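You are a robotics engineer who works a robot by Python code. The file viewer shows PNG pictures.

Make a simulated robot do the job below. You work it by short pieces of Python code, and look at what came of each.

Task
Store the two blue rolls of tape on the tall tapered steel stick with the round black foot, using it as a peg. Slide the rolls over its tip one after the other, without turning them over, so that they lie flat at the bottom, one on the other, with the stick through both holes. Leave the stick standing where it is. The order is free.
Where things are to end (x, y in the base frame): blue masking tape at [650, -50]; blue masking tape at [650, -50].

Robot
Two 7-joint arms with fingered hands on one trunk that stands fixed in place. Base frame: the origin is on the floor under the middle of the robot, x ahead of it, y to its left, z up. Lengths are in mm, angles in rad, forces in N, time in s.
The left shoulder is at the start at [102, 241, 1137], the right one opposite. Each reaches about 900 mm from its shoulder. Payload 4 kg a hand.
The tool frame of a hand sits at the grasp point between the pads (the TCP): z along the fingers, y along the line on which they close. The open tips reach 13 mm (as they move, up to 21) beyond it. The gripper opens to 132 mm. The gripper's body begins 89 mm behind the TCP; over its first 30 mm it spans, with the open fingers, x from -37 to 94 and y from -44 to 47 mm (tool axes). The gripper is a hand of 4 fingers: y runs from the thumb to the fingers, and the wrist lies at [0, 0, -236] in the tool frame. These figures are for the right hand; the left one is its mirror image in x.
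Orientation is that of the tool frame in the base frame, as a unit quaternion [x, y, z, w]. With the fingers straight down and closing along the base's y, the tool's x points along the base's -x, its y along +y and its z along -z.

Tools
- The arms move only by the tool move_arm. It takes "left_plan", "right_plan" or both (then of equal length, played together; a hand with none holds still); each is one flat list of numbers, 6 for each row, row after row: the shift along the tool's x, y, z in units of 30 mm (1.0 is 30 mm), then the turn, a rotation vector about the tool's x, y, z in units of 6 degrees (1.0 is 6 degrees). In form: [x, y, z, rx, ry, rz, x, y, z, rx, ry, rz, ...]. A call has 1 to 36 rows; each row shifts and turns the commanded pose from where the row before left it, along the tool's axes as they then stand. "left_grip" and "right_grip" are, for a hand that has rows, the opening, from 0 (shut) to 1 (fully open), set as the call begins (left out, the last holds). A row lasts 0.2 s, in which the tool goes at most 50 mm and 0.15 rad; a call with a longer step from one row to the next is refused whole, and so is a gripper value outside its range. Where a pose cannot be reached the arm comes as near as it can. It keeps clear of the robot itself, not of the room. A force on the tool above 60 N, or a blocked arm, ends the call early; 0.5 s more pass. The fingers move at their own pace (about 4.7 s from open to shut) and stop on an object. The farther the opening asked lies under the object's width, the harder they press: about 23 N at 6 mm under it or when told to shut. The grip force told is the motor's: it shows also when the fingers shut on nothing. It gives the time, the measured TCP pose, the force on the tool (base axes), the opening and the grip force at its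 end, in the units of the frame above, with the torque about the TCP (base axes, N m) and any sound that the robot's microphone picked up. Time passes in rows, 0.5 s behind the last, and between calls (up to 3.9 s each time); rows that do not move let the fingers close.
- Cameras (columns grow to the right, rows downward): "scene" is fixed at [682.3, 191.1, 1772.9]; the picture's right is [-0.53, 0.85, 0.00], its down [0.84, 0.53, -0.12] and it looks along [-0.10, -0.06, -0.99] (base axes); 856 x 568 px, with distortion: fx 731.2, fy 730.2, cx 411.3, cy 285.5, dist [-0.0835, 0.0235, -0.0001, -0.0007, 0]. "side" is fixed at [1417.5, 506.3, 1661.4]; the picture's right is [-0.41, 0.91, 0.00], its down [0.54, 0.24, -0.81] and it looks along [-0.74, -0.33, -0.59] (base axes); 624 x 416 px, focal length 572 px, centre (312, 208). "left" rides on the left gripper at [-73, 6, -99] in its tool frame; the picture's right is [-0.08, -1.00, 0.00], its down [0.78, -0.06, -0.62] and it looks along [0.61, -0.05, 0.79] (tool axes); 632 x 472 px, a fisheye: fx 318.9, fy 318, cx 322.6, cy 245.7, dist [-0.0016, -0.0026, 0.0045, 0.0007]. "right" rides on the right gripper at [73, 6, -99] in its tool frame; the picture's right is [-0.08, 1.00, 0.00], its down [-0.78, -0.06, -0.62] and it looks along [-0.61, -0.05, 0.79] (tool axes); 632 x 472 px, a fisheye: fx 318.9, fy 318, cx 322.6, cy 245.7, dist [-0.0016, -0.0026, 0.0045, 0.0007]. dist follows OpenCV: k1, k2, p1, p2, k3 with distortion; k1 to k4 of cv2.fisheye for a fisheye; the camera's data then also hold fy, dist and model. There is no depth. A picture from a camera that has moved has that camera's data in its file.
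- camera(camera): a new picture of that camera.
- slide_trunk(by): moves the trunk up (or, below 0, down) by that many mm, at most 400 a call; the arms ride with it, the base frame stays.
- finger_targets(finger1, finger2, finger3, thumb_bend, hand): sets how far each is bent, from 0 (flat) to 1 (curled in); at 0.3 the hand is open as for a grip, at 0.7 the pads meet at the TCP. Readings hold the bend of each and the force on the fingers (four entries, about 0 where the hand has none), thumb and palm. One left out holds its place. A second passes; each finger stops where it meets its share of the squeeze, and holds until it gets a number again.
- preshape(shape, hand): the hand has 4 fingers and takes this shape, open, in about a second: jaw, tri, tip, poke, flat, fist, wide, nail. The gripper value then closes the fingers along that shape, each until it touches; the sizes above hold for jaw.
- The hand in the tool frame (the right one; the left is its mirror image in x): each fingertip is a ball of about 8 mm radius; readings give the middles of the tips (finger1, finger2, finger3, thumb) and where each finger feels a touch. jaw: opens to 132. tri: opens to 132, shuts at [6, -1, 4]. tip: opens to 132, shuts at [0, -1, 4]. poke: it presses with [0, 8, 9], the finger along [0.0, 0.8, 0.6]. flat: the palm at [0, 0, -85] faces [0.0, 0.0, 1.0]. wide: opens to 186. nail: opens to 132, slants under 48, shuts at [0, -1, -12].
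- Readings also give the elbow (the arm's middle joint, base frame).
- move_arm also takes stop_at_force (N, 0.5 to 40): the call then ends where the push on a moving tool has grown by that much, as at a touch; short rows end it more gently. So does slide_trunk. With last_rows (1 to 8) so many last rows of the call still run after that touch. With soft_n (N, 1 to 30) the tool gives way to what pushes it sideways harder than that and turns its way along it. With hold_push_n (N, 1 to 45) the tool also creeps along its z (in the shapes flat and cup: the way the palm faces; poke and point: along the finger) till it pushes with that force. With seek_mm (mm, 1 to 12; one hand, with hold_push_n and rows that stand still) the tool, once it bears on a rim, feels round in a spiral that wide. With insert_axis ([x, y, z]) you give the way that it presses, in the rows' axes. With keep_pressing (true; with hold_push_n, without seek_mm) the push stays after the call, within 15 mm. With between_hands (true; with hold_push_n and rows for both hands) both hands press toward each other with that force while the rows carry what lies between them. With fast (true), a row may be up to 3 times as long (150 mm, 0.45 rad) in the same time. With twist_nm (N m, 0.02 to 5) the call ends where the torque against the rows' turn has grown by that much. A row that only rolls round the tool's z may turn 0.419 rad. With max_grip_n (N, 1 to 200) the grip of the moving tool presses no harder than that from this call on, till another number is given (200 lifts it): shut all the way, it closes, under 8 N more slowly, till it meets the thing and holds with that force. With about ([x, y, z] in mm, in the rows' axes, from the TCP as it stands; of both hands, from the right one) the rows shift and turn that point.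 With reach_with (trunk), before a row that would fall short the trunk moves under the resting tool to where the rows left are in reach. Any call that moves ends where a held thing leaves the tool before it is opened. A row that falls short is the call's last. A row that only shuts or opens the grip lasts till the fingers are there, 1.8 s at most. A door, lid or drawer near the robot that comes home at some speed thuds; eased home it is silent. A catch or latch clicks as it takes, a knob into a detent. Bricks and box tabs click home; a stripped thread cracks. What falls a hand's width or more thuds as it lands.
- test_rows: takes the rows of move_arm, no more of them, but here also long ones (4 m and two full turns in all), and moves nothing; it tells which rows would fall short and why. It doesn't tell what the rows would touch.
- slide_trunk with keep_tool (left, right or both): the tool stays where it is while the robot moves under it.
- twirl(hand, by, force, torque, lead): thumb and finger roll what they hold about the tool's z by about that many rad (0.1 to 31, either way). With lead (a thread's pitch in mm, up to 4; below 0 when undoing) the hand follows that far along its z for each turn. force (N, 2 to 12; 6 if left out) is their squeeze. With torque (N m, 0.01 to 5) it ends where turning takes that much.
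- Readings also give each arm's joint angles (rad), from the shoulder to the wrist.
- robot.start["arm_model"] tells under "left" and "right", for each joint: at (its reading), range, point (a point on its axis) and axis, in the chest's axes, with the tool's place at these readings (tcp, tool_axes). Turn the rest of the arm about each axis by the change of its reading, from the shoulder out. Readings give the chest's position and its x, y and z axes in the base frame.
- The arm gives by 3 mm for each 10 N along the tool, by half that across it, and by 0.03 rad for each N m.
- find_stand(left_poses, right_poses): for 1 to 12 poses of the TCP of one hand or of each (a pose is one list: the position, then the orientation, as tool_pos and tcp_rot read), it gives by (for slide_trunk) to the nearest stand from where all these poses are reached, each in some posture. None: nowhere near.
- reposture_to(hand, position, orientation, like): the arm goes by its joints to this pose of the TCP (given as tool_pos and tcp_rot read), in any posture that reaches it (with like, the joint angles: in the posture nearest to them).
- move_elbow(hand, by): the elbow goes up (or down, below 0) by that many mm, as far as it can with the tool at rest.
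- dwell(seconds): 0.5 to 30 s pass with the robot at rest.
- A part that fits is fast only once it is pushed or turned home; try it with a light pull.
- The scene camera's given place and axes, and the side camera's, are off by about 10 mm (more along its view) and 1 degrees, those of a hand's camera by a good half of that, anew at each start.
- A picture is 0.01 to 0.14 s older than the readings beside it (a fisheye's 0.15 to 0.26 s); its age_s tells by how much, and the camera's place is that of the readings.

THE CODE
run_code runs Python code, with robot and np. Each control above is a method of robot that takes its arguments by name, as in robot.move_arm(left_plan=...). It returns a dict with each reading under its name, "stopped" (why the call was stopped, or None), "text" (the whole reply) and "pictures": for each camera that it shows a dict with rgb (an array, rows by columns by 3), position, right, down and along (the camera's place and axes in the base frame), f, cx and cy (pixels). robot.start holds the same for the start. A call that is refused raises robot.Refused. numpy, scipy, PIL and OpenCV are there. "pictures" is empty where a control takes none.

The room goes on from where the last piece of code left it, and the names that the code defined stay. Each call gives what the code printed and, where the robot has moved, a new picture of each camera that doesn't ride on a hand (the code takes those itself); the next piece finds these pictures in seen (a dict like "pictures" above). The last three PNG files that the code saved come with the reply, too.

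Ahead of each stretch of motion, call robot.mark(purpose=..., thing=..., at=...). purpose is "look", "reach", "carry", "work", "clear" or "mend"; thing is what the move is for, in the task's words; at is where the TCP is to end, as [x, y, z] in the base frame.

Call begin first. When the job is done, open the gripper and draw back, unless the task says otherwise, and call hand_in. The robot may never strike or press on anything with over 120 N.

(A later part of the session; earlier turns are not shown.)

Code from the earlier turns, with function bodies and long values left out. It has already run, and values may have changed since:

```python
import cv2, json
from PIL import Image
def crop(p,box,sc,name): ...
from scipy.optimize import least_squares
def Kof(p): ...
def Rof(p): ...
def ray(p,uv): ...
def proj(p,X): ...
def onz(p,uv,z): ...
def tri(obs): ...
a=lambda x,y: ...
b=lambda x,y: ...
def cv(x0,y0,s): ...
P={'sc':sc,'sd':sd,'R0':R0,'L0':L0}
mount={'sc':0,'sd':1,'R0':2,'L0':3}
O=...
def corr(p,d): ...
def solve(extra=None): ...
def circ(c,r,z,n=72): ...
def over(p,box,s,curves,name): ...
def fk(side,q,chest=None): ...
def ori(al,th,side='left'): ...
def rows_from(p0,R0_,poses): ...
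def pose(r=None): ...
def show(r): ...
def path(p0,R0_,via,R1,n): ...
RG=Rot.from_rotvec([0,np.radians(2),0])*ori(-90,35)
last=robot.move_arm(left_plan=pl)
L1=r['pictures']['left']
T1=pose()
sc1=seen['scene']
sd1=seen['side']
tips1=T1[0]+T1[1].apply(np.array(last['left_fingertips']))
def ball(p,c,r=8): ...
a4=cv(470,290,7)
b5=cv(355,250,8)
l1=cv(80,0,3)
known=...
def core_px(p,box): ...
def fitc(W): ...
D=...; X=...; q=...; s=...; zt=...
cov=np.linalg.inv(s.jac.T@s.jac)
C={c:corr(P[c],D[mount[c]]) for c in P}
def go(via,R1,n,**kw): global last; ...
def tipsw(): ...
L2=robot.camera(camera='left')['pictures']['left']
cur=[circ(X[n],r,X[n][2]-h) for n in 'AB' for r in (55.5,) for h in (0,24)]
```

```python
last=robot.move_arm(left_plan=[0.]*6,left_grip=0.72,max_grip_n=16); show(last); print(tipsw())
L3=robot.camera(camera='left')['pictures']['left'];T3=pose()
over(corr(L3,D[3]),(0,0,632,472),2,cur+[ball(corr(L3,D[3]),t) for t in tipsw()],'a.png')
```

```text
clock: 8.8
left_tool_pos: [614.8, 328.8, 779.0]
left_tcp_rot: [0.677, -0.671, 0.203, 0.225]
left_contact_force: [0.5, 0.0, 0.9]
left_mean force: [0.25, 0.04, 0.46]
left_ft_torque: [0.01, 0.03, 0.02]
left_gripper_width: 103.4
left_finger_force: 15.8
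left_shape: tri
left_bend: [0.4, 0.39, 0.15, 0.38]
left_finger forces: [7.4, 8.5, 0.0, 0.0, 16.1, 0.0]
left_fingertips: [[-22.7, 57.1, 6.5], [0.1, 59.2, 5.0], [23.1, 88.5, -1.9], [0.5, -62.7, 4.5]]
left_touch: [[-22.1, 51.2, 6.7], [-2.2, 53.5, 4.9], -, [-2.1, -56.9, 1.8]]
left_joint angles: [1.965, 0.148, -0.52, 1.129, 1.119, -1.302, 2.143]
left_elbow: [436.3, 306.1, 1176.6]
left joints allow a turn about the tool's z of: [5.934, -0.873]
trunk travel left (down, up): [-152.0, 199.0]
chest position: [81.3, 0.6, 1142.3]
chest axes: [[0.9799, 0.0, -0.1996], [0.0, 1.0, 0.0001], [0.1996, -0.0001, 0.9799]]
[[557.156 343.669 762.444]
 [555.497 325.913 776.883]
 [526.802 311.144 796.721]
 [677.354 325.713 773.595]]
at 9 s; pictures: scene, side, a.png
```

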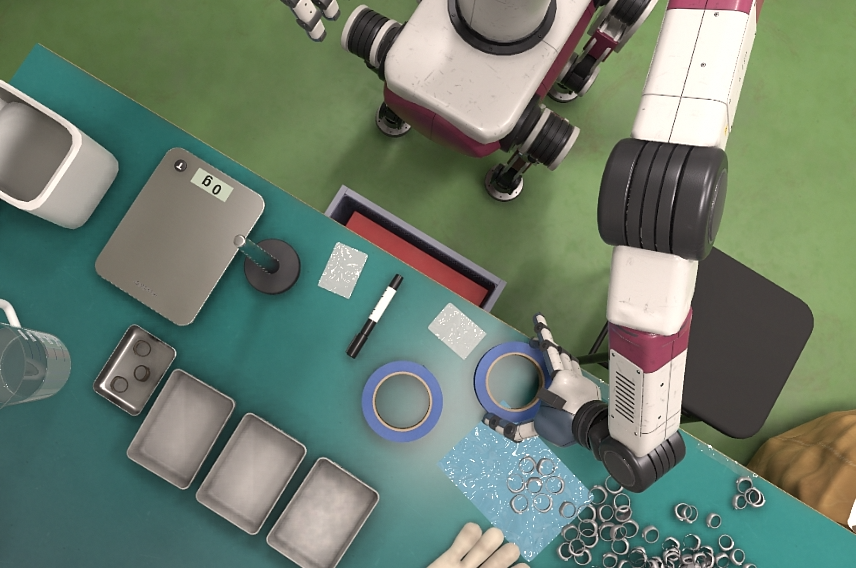

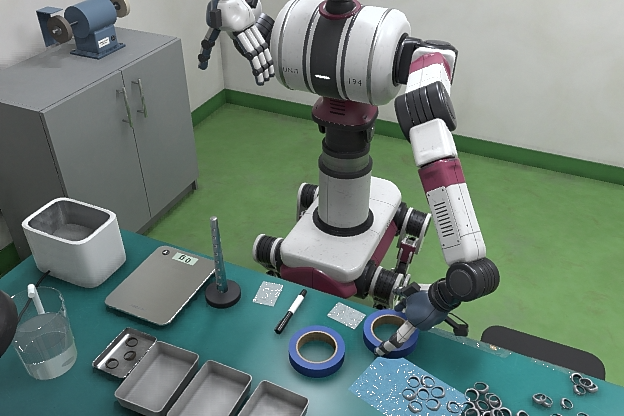

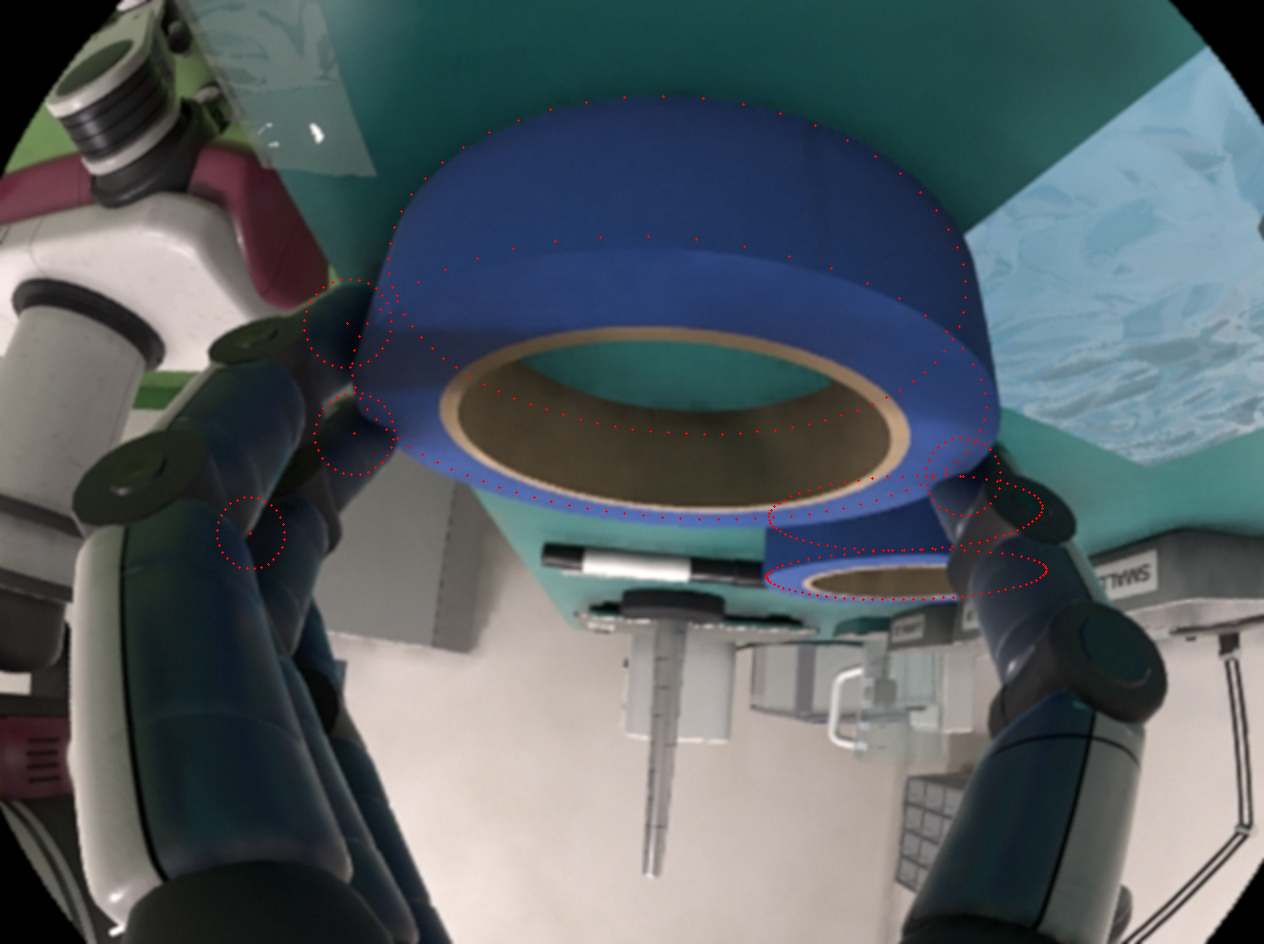

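```python
robot.mark(purpose='carry',thing='blue roll of tape',at=[652,-40,1015])
go([[615,327,830]],RG,6)
L4=robot.camera(camera='left')['pictures']['left'];T4=pose()
def mv(Ta,Tb,c): return Tb[0]+Tb[1].apply(Ta[1].inv().apply(c-Ta[0]))
over(corr(L4,D[3]),(0,0,632,472),2,[mv(T3,T4,c) for c in cur[:2]],'a.png')
```

```text
clock: 10.4
left_tool_pos: [615.0, 326.5, 828.3]
left_tcp_rot: [0.678, -0.671, 0.2, 0.223]
left_contact_force: [-0.6, 0.1, -1.3]
left_ft_torque: [-0.01, 0.03, -0.03]
left_gripper_width: 102.5
left_finger_force: 16.1
left_shape: tri
left_bend: [0.41, 0.39, 0.14, 0.38]
left_finger forces: [7.7, 8.2, 0.0, 0.0, 15.9, 0.0]
left_fingertips: [[-23.1, 56.1, 5.5], [0.1, 59.2, 5.0], [23.0, 89.6, -3.1], [0.5, -62.7, 4.5]]
left_touch: [[-22.0, 50.7, 6.2], [-2.0, 54.0, 4.1], -, [-2.3, -57.2, 0.8]]
left_joint angles: [2.087, 0.119, -0.546, 1.216, 1.079, -1.332, 2.168]
left_elbow: [431.2, 296.4, 1216.2]
left joints allow a turn about the tool's z of: [6.109, -0.873]
trunk travel left (down, up): [-152.0, 199.0]
chest position: [81.5, 0.8, 1142.2]
chest axes: [[0.9798, 0.0, -0.1999], [0.0, 1.0, -0.0001], [0.1999, 0.0001, 0.9798]]
at 10 s; pictures: scene, side, a.png
```

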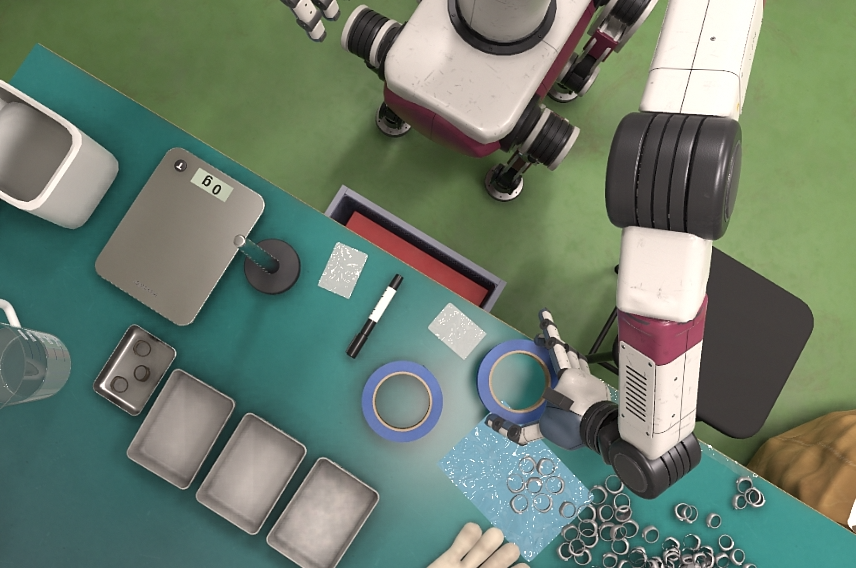

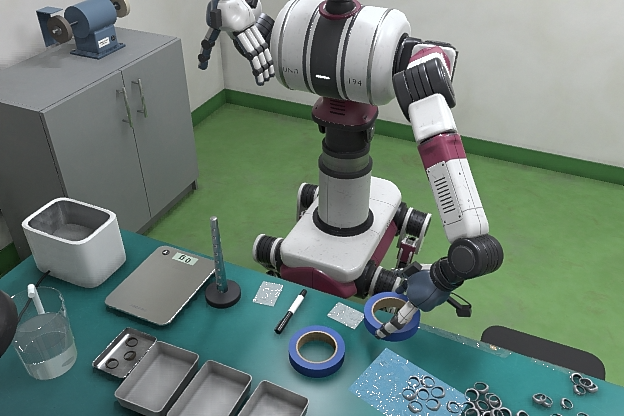

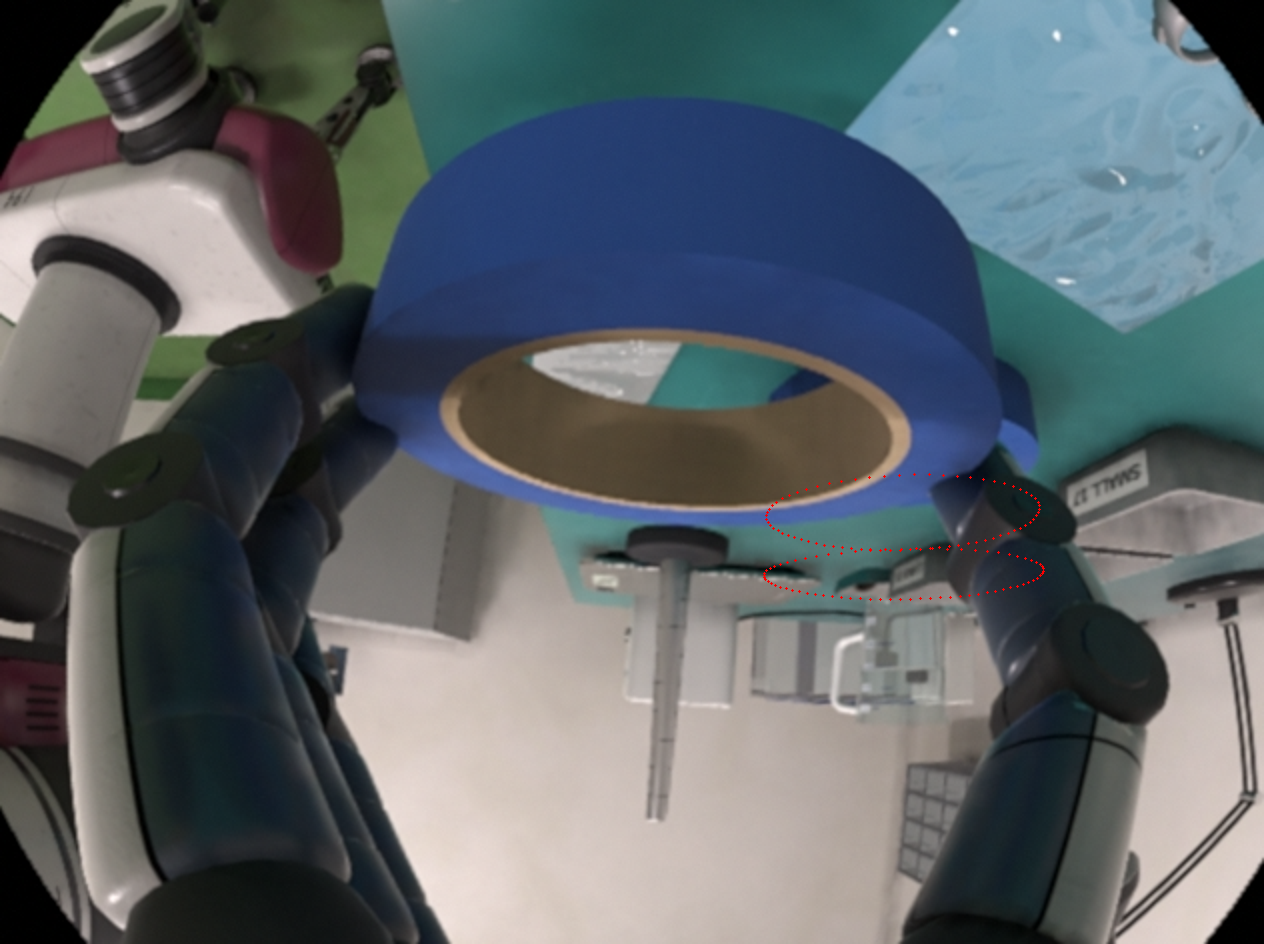

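```python
p,R=pose(); print(np.array([q[0] for q in path(p,R,[[625,280,1045],[652,-38,1022]],RG,16)]).round())
go([[625,280,1045],[652,-38,1022]],RG,16)
L5=robot.camera(camera='left')['pictures']['left'];T5=pose()
over(corr(L5,D[3]),(0,0,632,472),2,[mv(T3,T5,c) for c in cur[2:]]+[circ(X['tip'],7,X['tip'][2])],'a.png')
```

```text
[[ 615.  325.  833.]
 [ 616.  322.  847.]
 [ 617.  315.  869.]
 [ 619.  303.  895.]
 [ 621.  284.  925.]
 [ 624.  258.  953.]
 [ 628.  225.  978.]
 [ 632.  187.  997.]
 [ 636.  147. 1010.]
 [ 639.  106. 1018.]
 [ 643.   68. 1023.]
 [ 646.   33. 1024.]
 [ 648.    4. 1024.]
 [ 650.  -18. 1023.]
 [ 652.  -33. 1022.]
 [ 652.  -38. 1022.]]
clock: 14.0
left_tool_pos: [654.5, -36.7, 1024.3]
left_tcp_rot: [0.678, -0.672, 0.198, 0.225]
left_contact_force: [-0.7, 0.0, -1.7]
left_ft_torque: [0.0, -0.04, 0.01]
left_gripper_width: 102.4
left_finger_force: 16.0
left_shape: tri
left_bend: [0.41, 0.39, 0.14, 0.38]
left_finger forces: [7.7, 8.2, 0.0, 0.0, 15.8, 0.0]
left_fingertips: [[-23.1, 56.1, 5.5], [0.1, 59.2, 5.0], [23.0, 89.6, -3.1], [0.5, -62.7, 4.5]]
left_touch: [[-22.5, 51.4, 6.1], [-1.9, 54.5, 4.8], -, [-1.9, -56.9, 0.9]]
left_joint angles: [2.499, -0.278, 0.026, 1.178, 0.859, -1.141, 2.995]
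left_elbow: [367.1, 145.8, 1332.2]
left joints allow a turn about the tool's z of: [6.283, 0.0]
trunk travel left (down, up): [-152.0, 199.0]
chest position: [81.7, 0.7, 1141.8]
chest axes: [[0.9796, 0.0, -0.2009], [0.0, 1.0, 0.0], [0.2009, 0.0, 0.9796]]
at 14 s; pictures: scene, side, a.png
```

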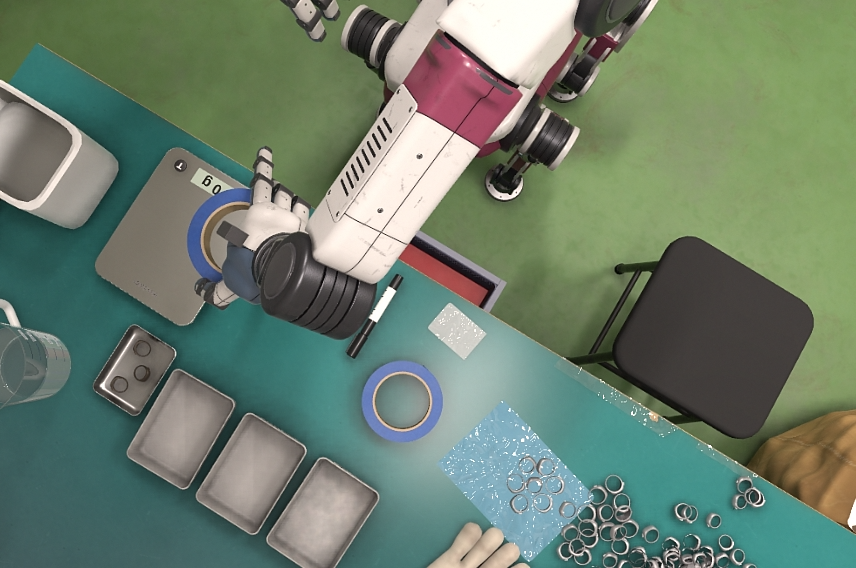

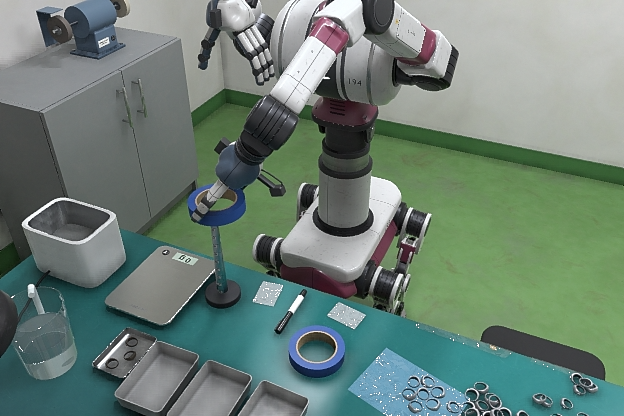

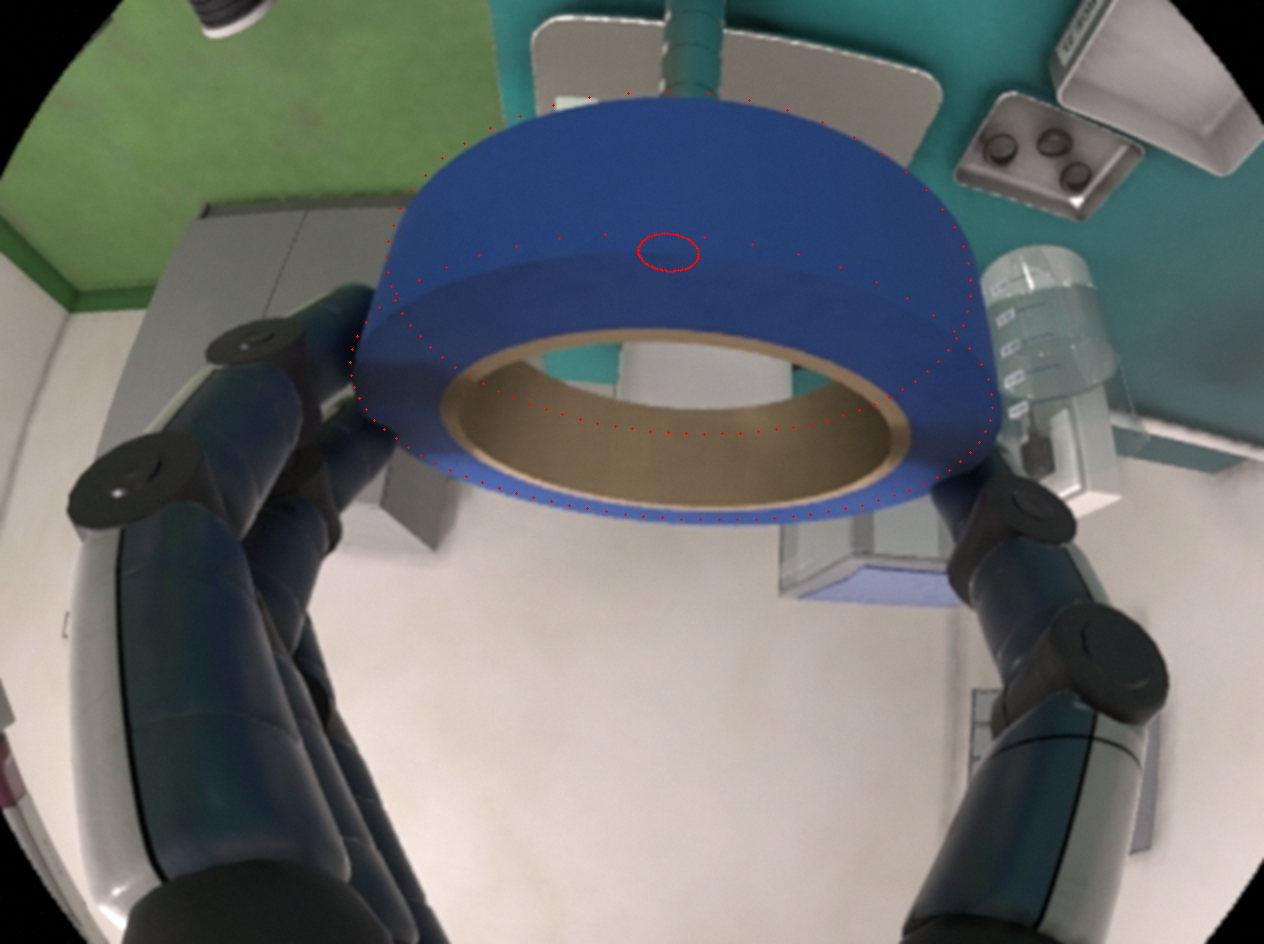

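```python
from scipy.ndimage import map_coordinates
def stick(c): 
    zs=np.linspace(762,968,30); r=np.interp(zs,[762,968],[11.5,7])
    return [circ(c,ri,z,14) for ri,z in zip(r[::4],zs[::4])]
q=corr(L5,D[3]); over(q,(240,0,600,160),4,stick(X['tip'])+[np.array([X[n] for n in ('r1','r2','r3','d2','d3')])],'a.png')
q=corr(seen['side'],D[1]); over(q,(160,120,310,320),5,[mv(T3,T5,c) for c in cur[2:]]+stick(X['tip']),'b.png')
# top-down rectifications at scale top height and foot height
def rect(p,z,x0,x1,y0,y1,s=5):
    xs=np.arange(x0,x1,1/s);ys=np.arange(y0,y1,1/s);G=np.stack(np.meshgrid(xs,ys,indexing='ij'),-1)
    uv=proj(p,np.c_[G.reshape(-1,2),np.full(G.shape[0]*G.shape[1],z)]).reshape(G.shape).astype(np.float32)
    return cv2.remap(p['rgb'],uv[...,0],uv[...,1],cv2.INTER_CUBIC)
for c in ('sc','R0','sd'):
    for z in (767.5,762):
        im=rect(C[c],z,630,640,-112,-70,1) if z>765 else rect(C[c],z,650,656,-100,0,1)
        print(c,z,im.mean(0)[:,0].round().astype(int))
Image.fromarray(np.hstack([rect(C[c],767.5,580,730,-120,10,3.5) for c in ('sc','R0','sd')])).save('c.png')
```

```text
sc 767.5 [165 164 164 167 171 169 167 162 152 162 198 151  60  33  37  42  46  51  55  54  48  47  45  47  50  51  53  48  47  48  52  62  69  74  74  75  78
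  78  79  80  78  77]
sc 762 [58 48 45 45 45 45 42 41 41 40 40 40 41 40 40 39 40 40 41 41 40 39 39 40 40 41 41 40 41 40 40 40 40 40 40 39 39 39 40 40 40 40 39 40 40 41 42 41 41
 41 41 41 42 41 40 40 39 38 37 37 36 38 58 79 81 80 82 83 84 85 85 84 85 85 85 85 85 85 85 84 85 85 85 84 84 85 86 87 88 80 61 42 31 37 56 57 50 49
 50 50]
R0 767.5 [153 154 154 153 154 157 162 165 166 156 136 106  82  54  41  30  27  26  26  26  27  27  27  28  27  27  28  30  36  44  50  56  60  63  64  65  65
  66  66  66  66  66]
R0 762 [88 65 41 30 22 22 22 24 24 26 27 29 32 38 44 48 51 53 53 53 53 52 52 51 51 51 51 50 51 51 52 51 52 53 53 54 53 53 51 48 45 40 34 30 31 34 38 42 45
 46 46 46 46 45 44 46 47 50 52 52 51 50 50 53 58 61 64 65 67 67 67 67 67 67 67 66 66 65 66 66 65 64 64 64 64 64 62 59 56 54 54 54 54 53 51 49 48 47
 46 47]
sd 767.5 [127 127 127 127 125 117 106 109 146 209 246 232 180 103  44  14  10  16  20  22  23  23  23  22  23  26  29  31  33  36  37  41  47  55  62  65  66
  63  60  55  53  54]
sd 762 [ 2 10 18 21 20 19 19 19 19 21 28 40 50 55 54 52 51 52 53 55 56 56 56 56 56 57 58 58 58 58 58 58 60 60 56 51 47 48 52 56 54 46 38 36 36 40 50 65 72
 66 57 50 42 34 27 26 33 45 57 68 74 74 73 74 74 75 76 76 77 78 78 78 78 79 80 80 80 80 81 81 82 82 83 84 85 88 91 90 77 57 38 28 25 24 22 26 41 60
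 68 61]
at 14 s; pictures: a.png, b.png, c.png
```

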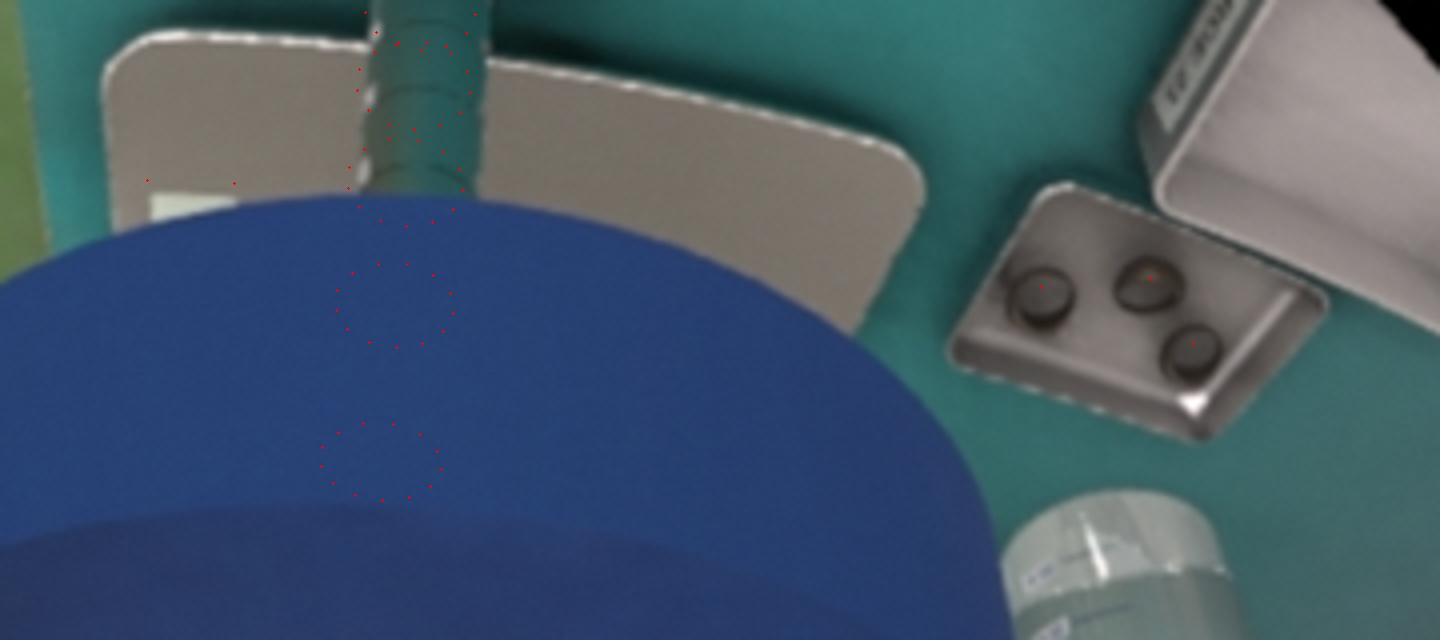

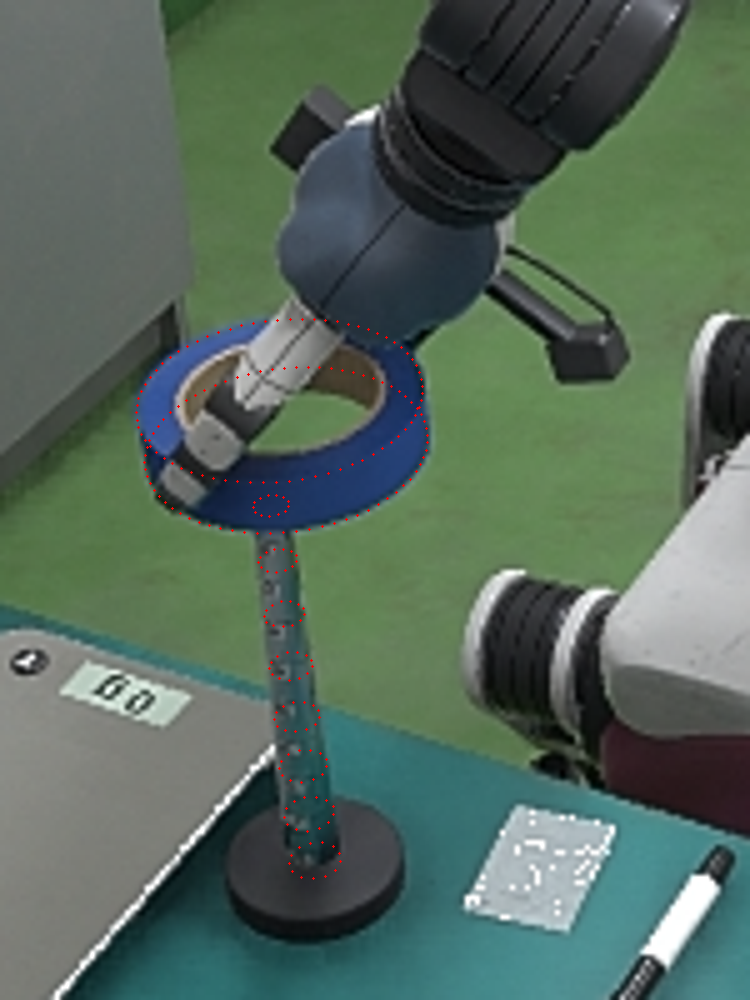

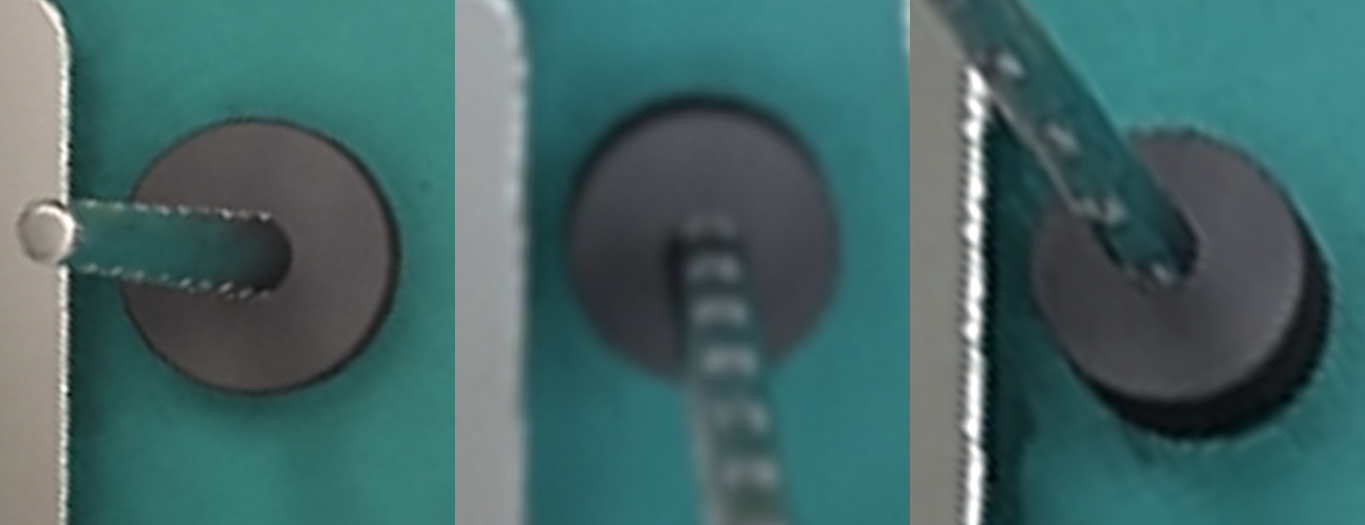

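```python
robot.mark(purpose='carry',thing='blue roll of tape',at=[652,-44,791])
go([[652,-37,900],[652,-41.5,805]],RG,14)
L6=robot.camera(camera='left')['pictures']['left'];T6=pose()
over(corr(L6,D[3]),(0,0,632,472),2,[mv(T3,T6,c) for c in cur[2:]]+stick(X['tip']),'a.png')
sc6=robot.camera(camera='scene')['pictures']['scene']; sd6=robot.camera(camera='side')['pictures']['side']
over(corr(sc6,D[0]),(205,195,345,335),8,[mv(T3,T6,c) for c in cur[2:3]],'b.png')
over(corr(sd6,D[1]),(160,195,310,325),8,[mv(T3,T6,c) for c in cur[2:]],'c.png')
```

```text
clock: 17.2
left_tool_pos: [652.1, -43.1, 804.0]
left_tcp_rot: [0.679, -0.668, 0.203, 0.226]
left_contact_force: [0.1, 0.1, -1.1]
left_ft_torque: [0.0, 0.0, -0.02]
left_gripper_width: 102.4
left_finger_force: 15.7
left_shape: tri
left_bend: [0.41, 0.39, 0.14, 0.38]
left_finger forces: [7.7, 8.4, 0.0, 0.1, 15.8, 0.0]
left_fingertips: [[-23.1, 56.1, 5.5], [0.1, 59.2, 5.0], [23.0, 89.6, -3.1], [0.5, -62.7, 4.5]]
left_touch: [[-21.8, 50.8, 6.2], [-1.7, 53.6, 5.2], -, [-1.9, -57.5, 0.6]]
left_joint angles: [2.077, -0.258, 0.058, 1.115, 0.909, -0.831, 2.759]
left_elbow: [428.9, 151.1, 1208.6]
left joints allow a turn about the tool's z of: [6.283, -0.175]
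trunk travel left (down, up): [-152.0, 199.0]
chest position: [81.8, 0.7, 1141.8]
chest axes: [[0.9796, 0.0, -0.2009], [0.0, 1.0, 0.0], [0.2009, 0.0, 0.9796]]
at 17 s; pictures: scene, side, a.png, b.png, c.png
```

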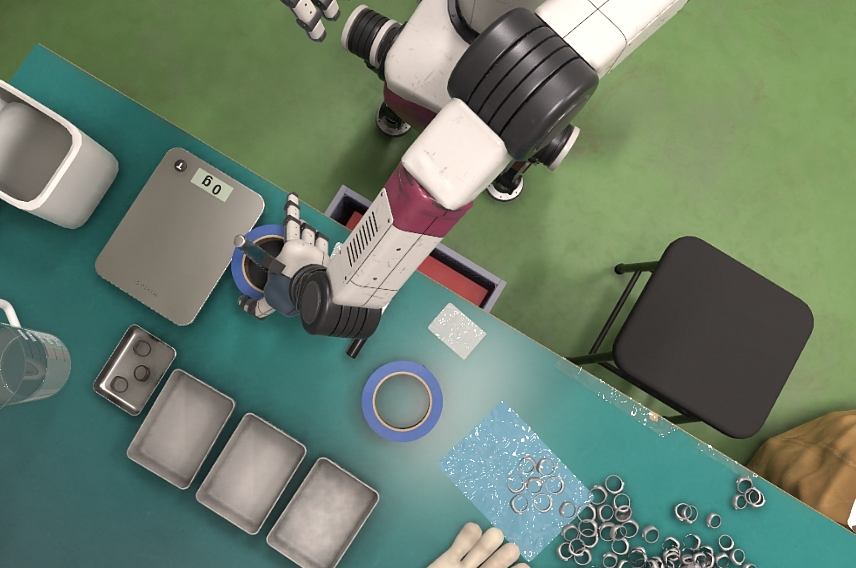

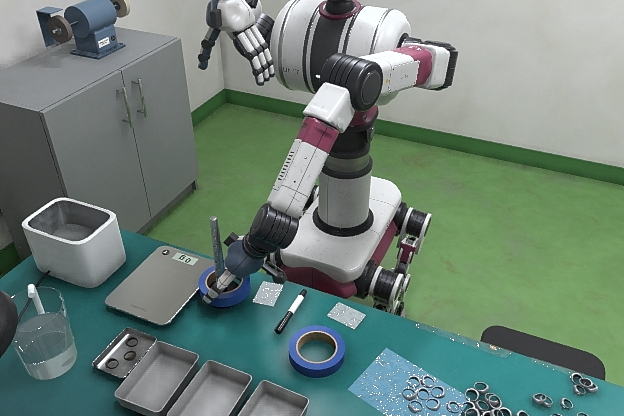

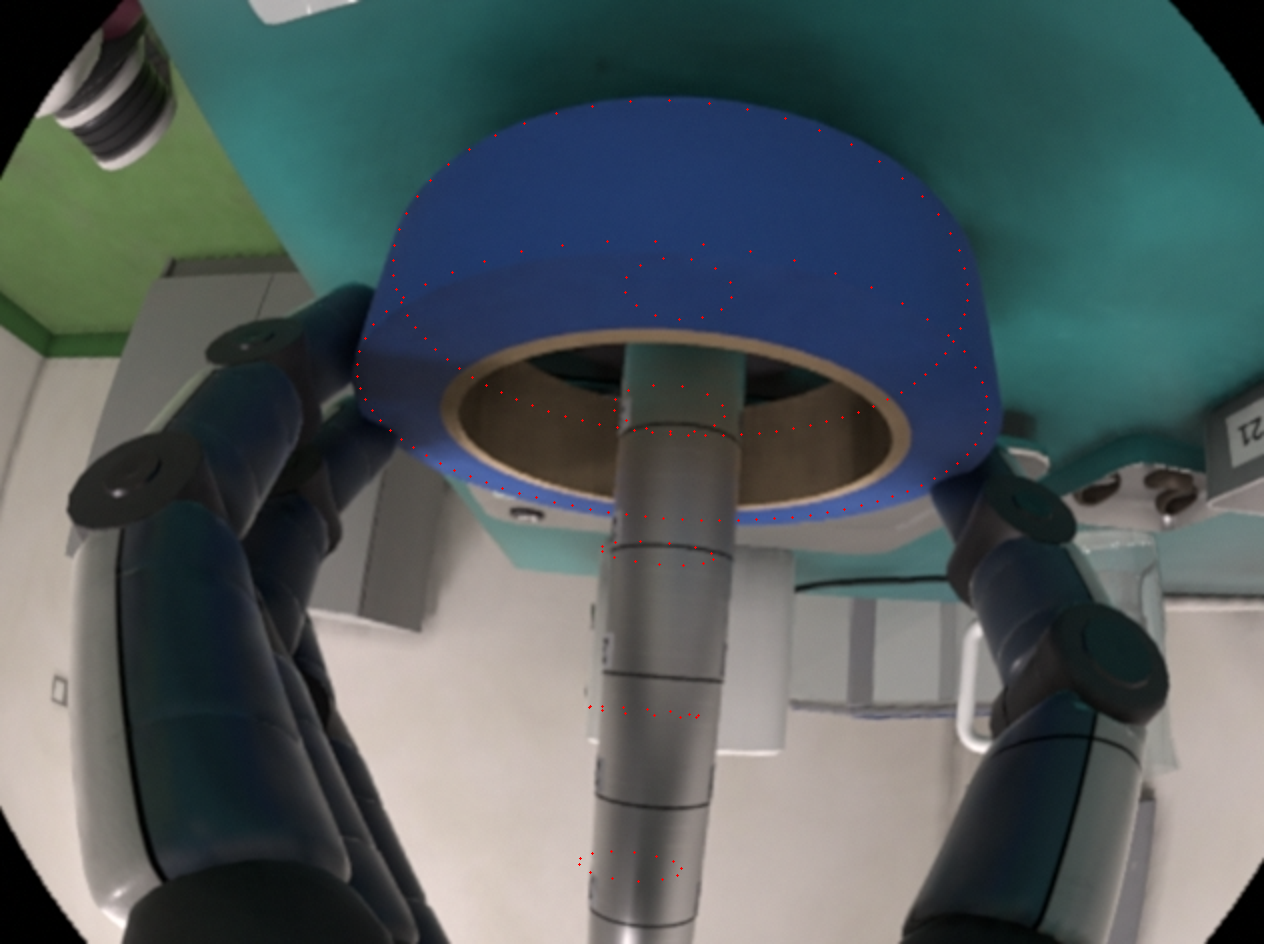

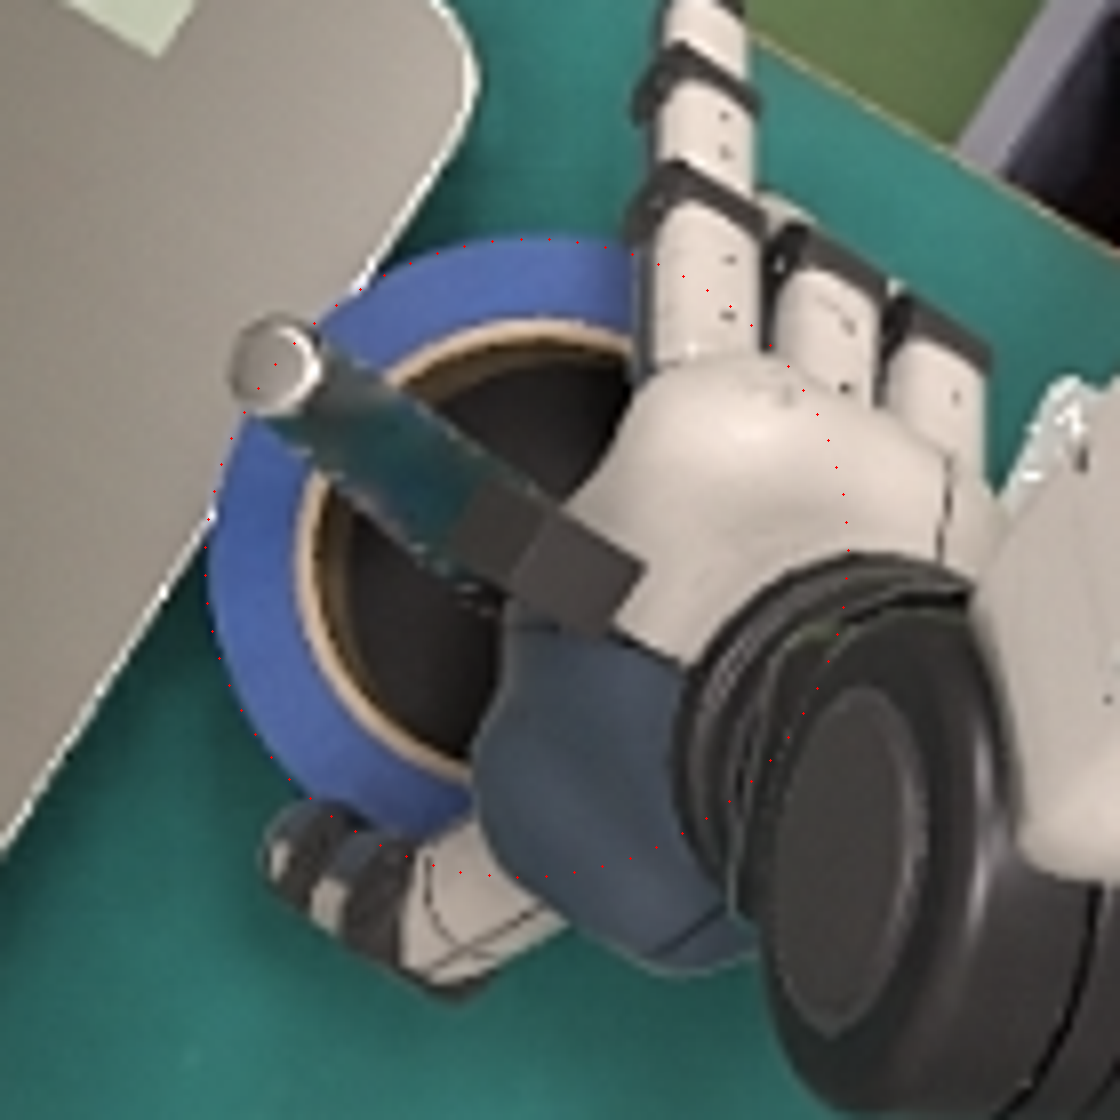

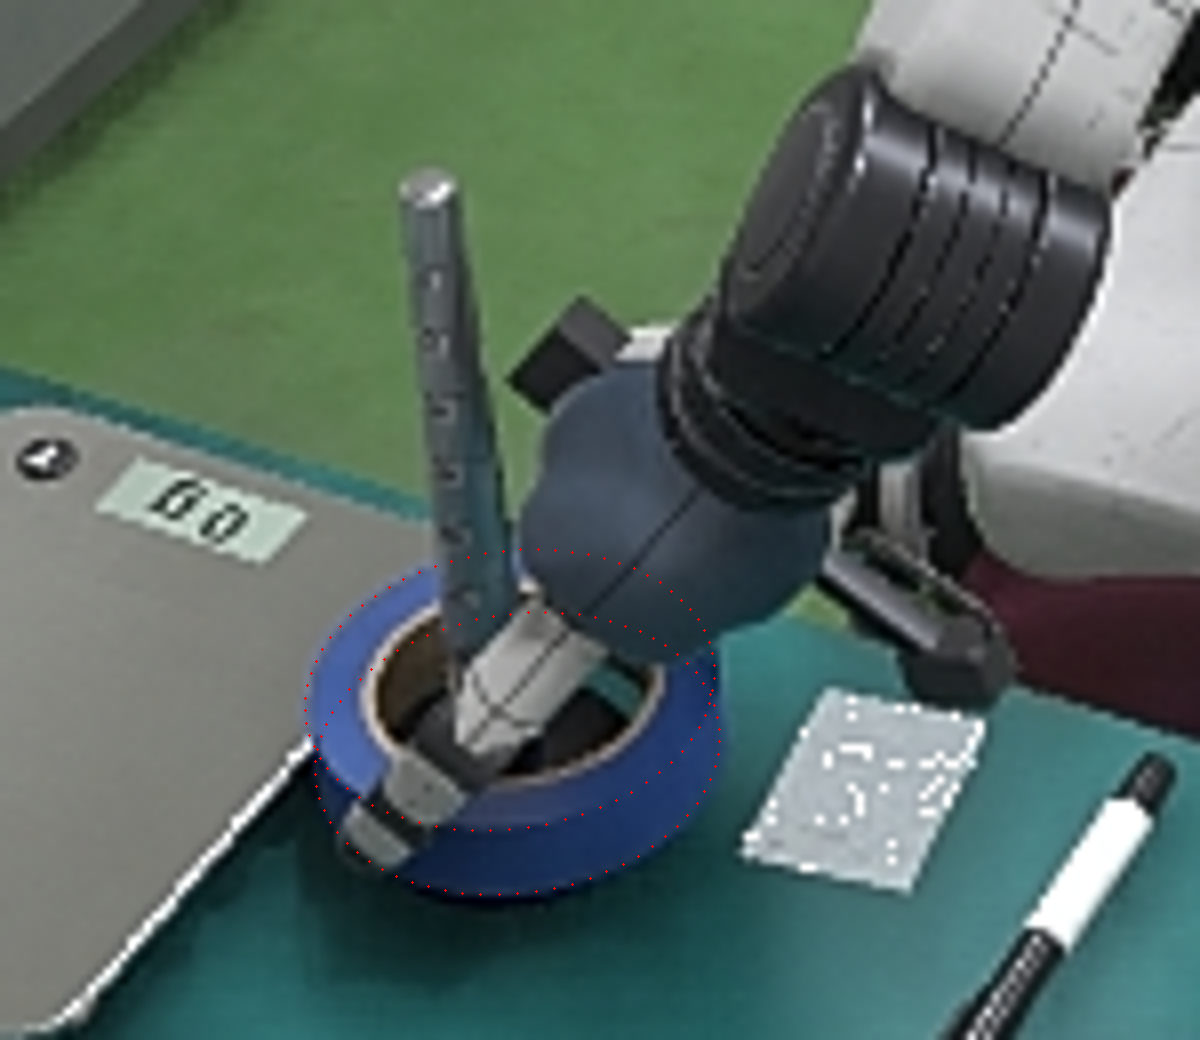

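```python
p,R=pose()
pl=rows_from(p,R,[(np.array(v),R) for v in ([652.5,-43.9,801],[652.8,-44.5,797.5],[652.8,-44.5,794.5],[652.8,-44.5,792.5],[652.8,-44.5,791.3],[652.8,-44.5,790.3],[652.8,-44.5,789.3],[652.8,-44.5,788.3])])
last=robot.move_arm(left_plan=pl,stop_at_force=2.5); show(last)
L7=robot.camera(camera='left')['pictures']['left'];T7=pose()
over(corr(L7,D[3]),(0,0,632,472),2,[mv(T3,T7,c) for c in cur[2:]],'a.png')
sc6=robot.camera(camera='scene')['pictures']['scene']; sd6=robot.camera(camera='side')['pictures']['side']
over(corr(sc6,D[0]),(185,165,345,335),6,[mv(T3,T7,c) for c in cur[2:3]],'b.png')
over(corr(sd6,D[1]),(160,195,310,325),8,[mv(T3,T7,c) for c in cur[2:]],'c.png')
```

```text
clock: 18.7
left_tool_pos: [650.2, -43.2, 794.7]
left_tcp_rot: [0.679, -0.668, 0.204, 0.226]
left_contact_force: [0.8, -0.2, 0.8]
left_ft_torque: [-0.05, -0.05, 0.0]
left_gripper_width: 102.0
left_finger_force: 16.2
left_shape: tri
left_bend: [0.41, 0.39, 0.18, 0.38]
left_finger forces: [7.6, 8.3, 0.0, 0.1, 16.1, 0.1]
left_fingertips: [[-23.1, 56.1, 5.5], [0.1, 59.2, 5.0], [23.7, 86.0, -0.6], [0.5, -62.7, 4.5]]
left_touch: [[-22.2, 50.6, 6.1], [-1.7, 54.0, 5.1], -, [-2.9, -56.7, -0.4]]
left_joint angles: [2.054, -0.26, 0.059, 1.101, 0.909, -0.822, 2.754]
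left_elbow: [426.7, 152.6, 1199.2]
left joints allow a turn about the tool's z of: [6.283, -0.175]
trunk travel left (down, up): [-152.0, 199.0]
chest position: [81.5, 0.7, 1141.8]
chest axes: [[0.9797, 0.0, -0.2007], [0.0, 1.0, 0.0], [0.2007, 0.0, 0.9797]]
stopped in row 5 (left hand): the force on the tool changed by as much as was asked; the commanded pose now lies on the row's line, as far along as the tool got
at 19 s; pictures: scene, side, a.png, b.png, c.png
```

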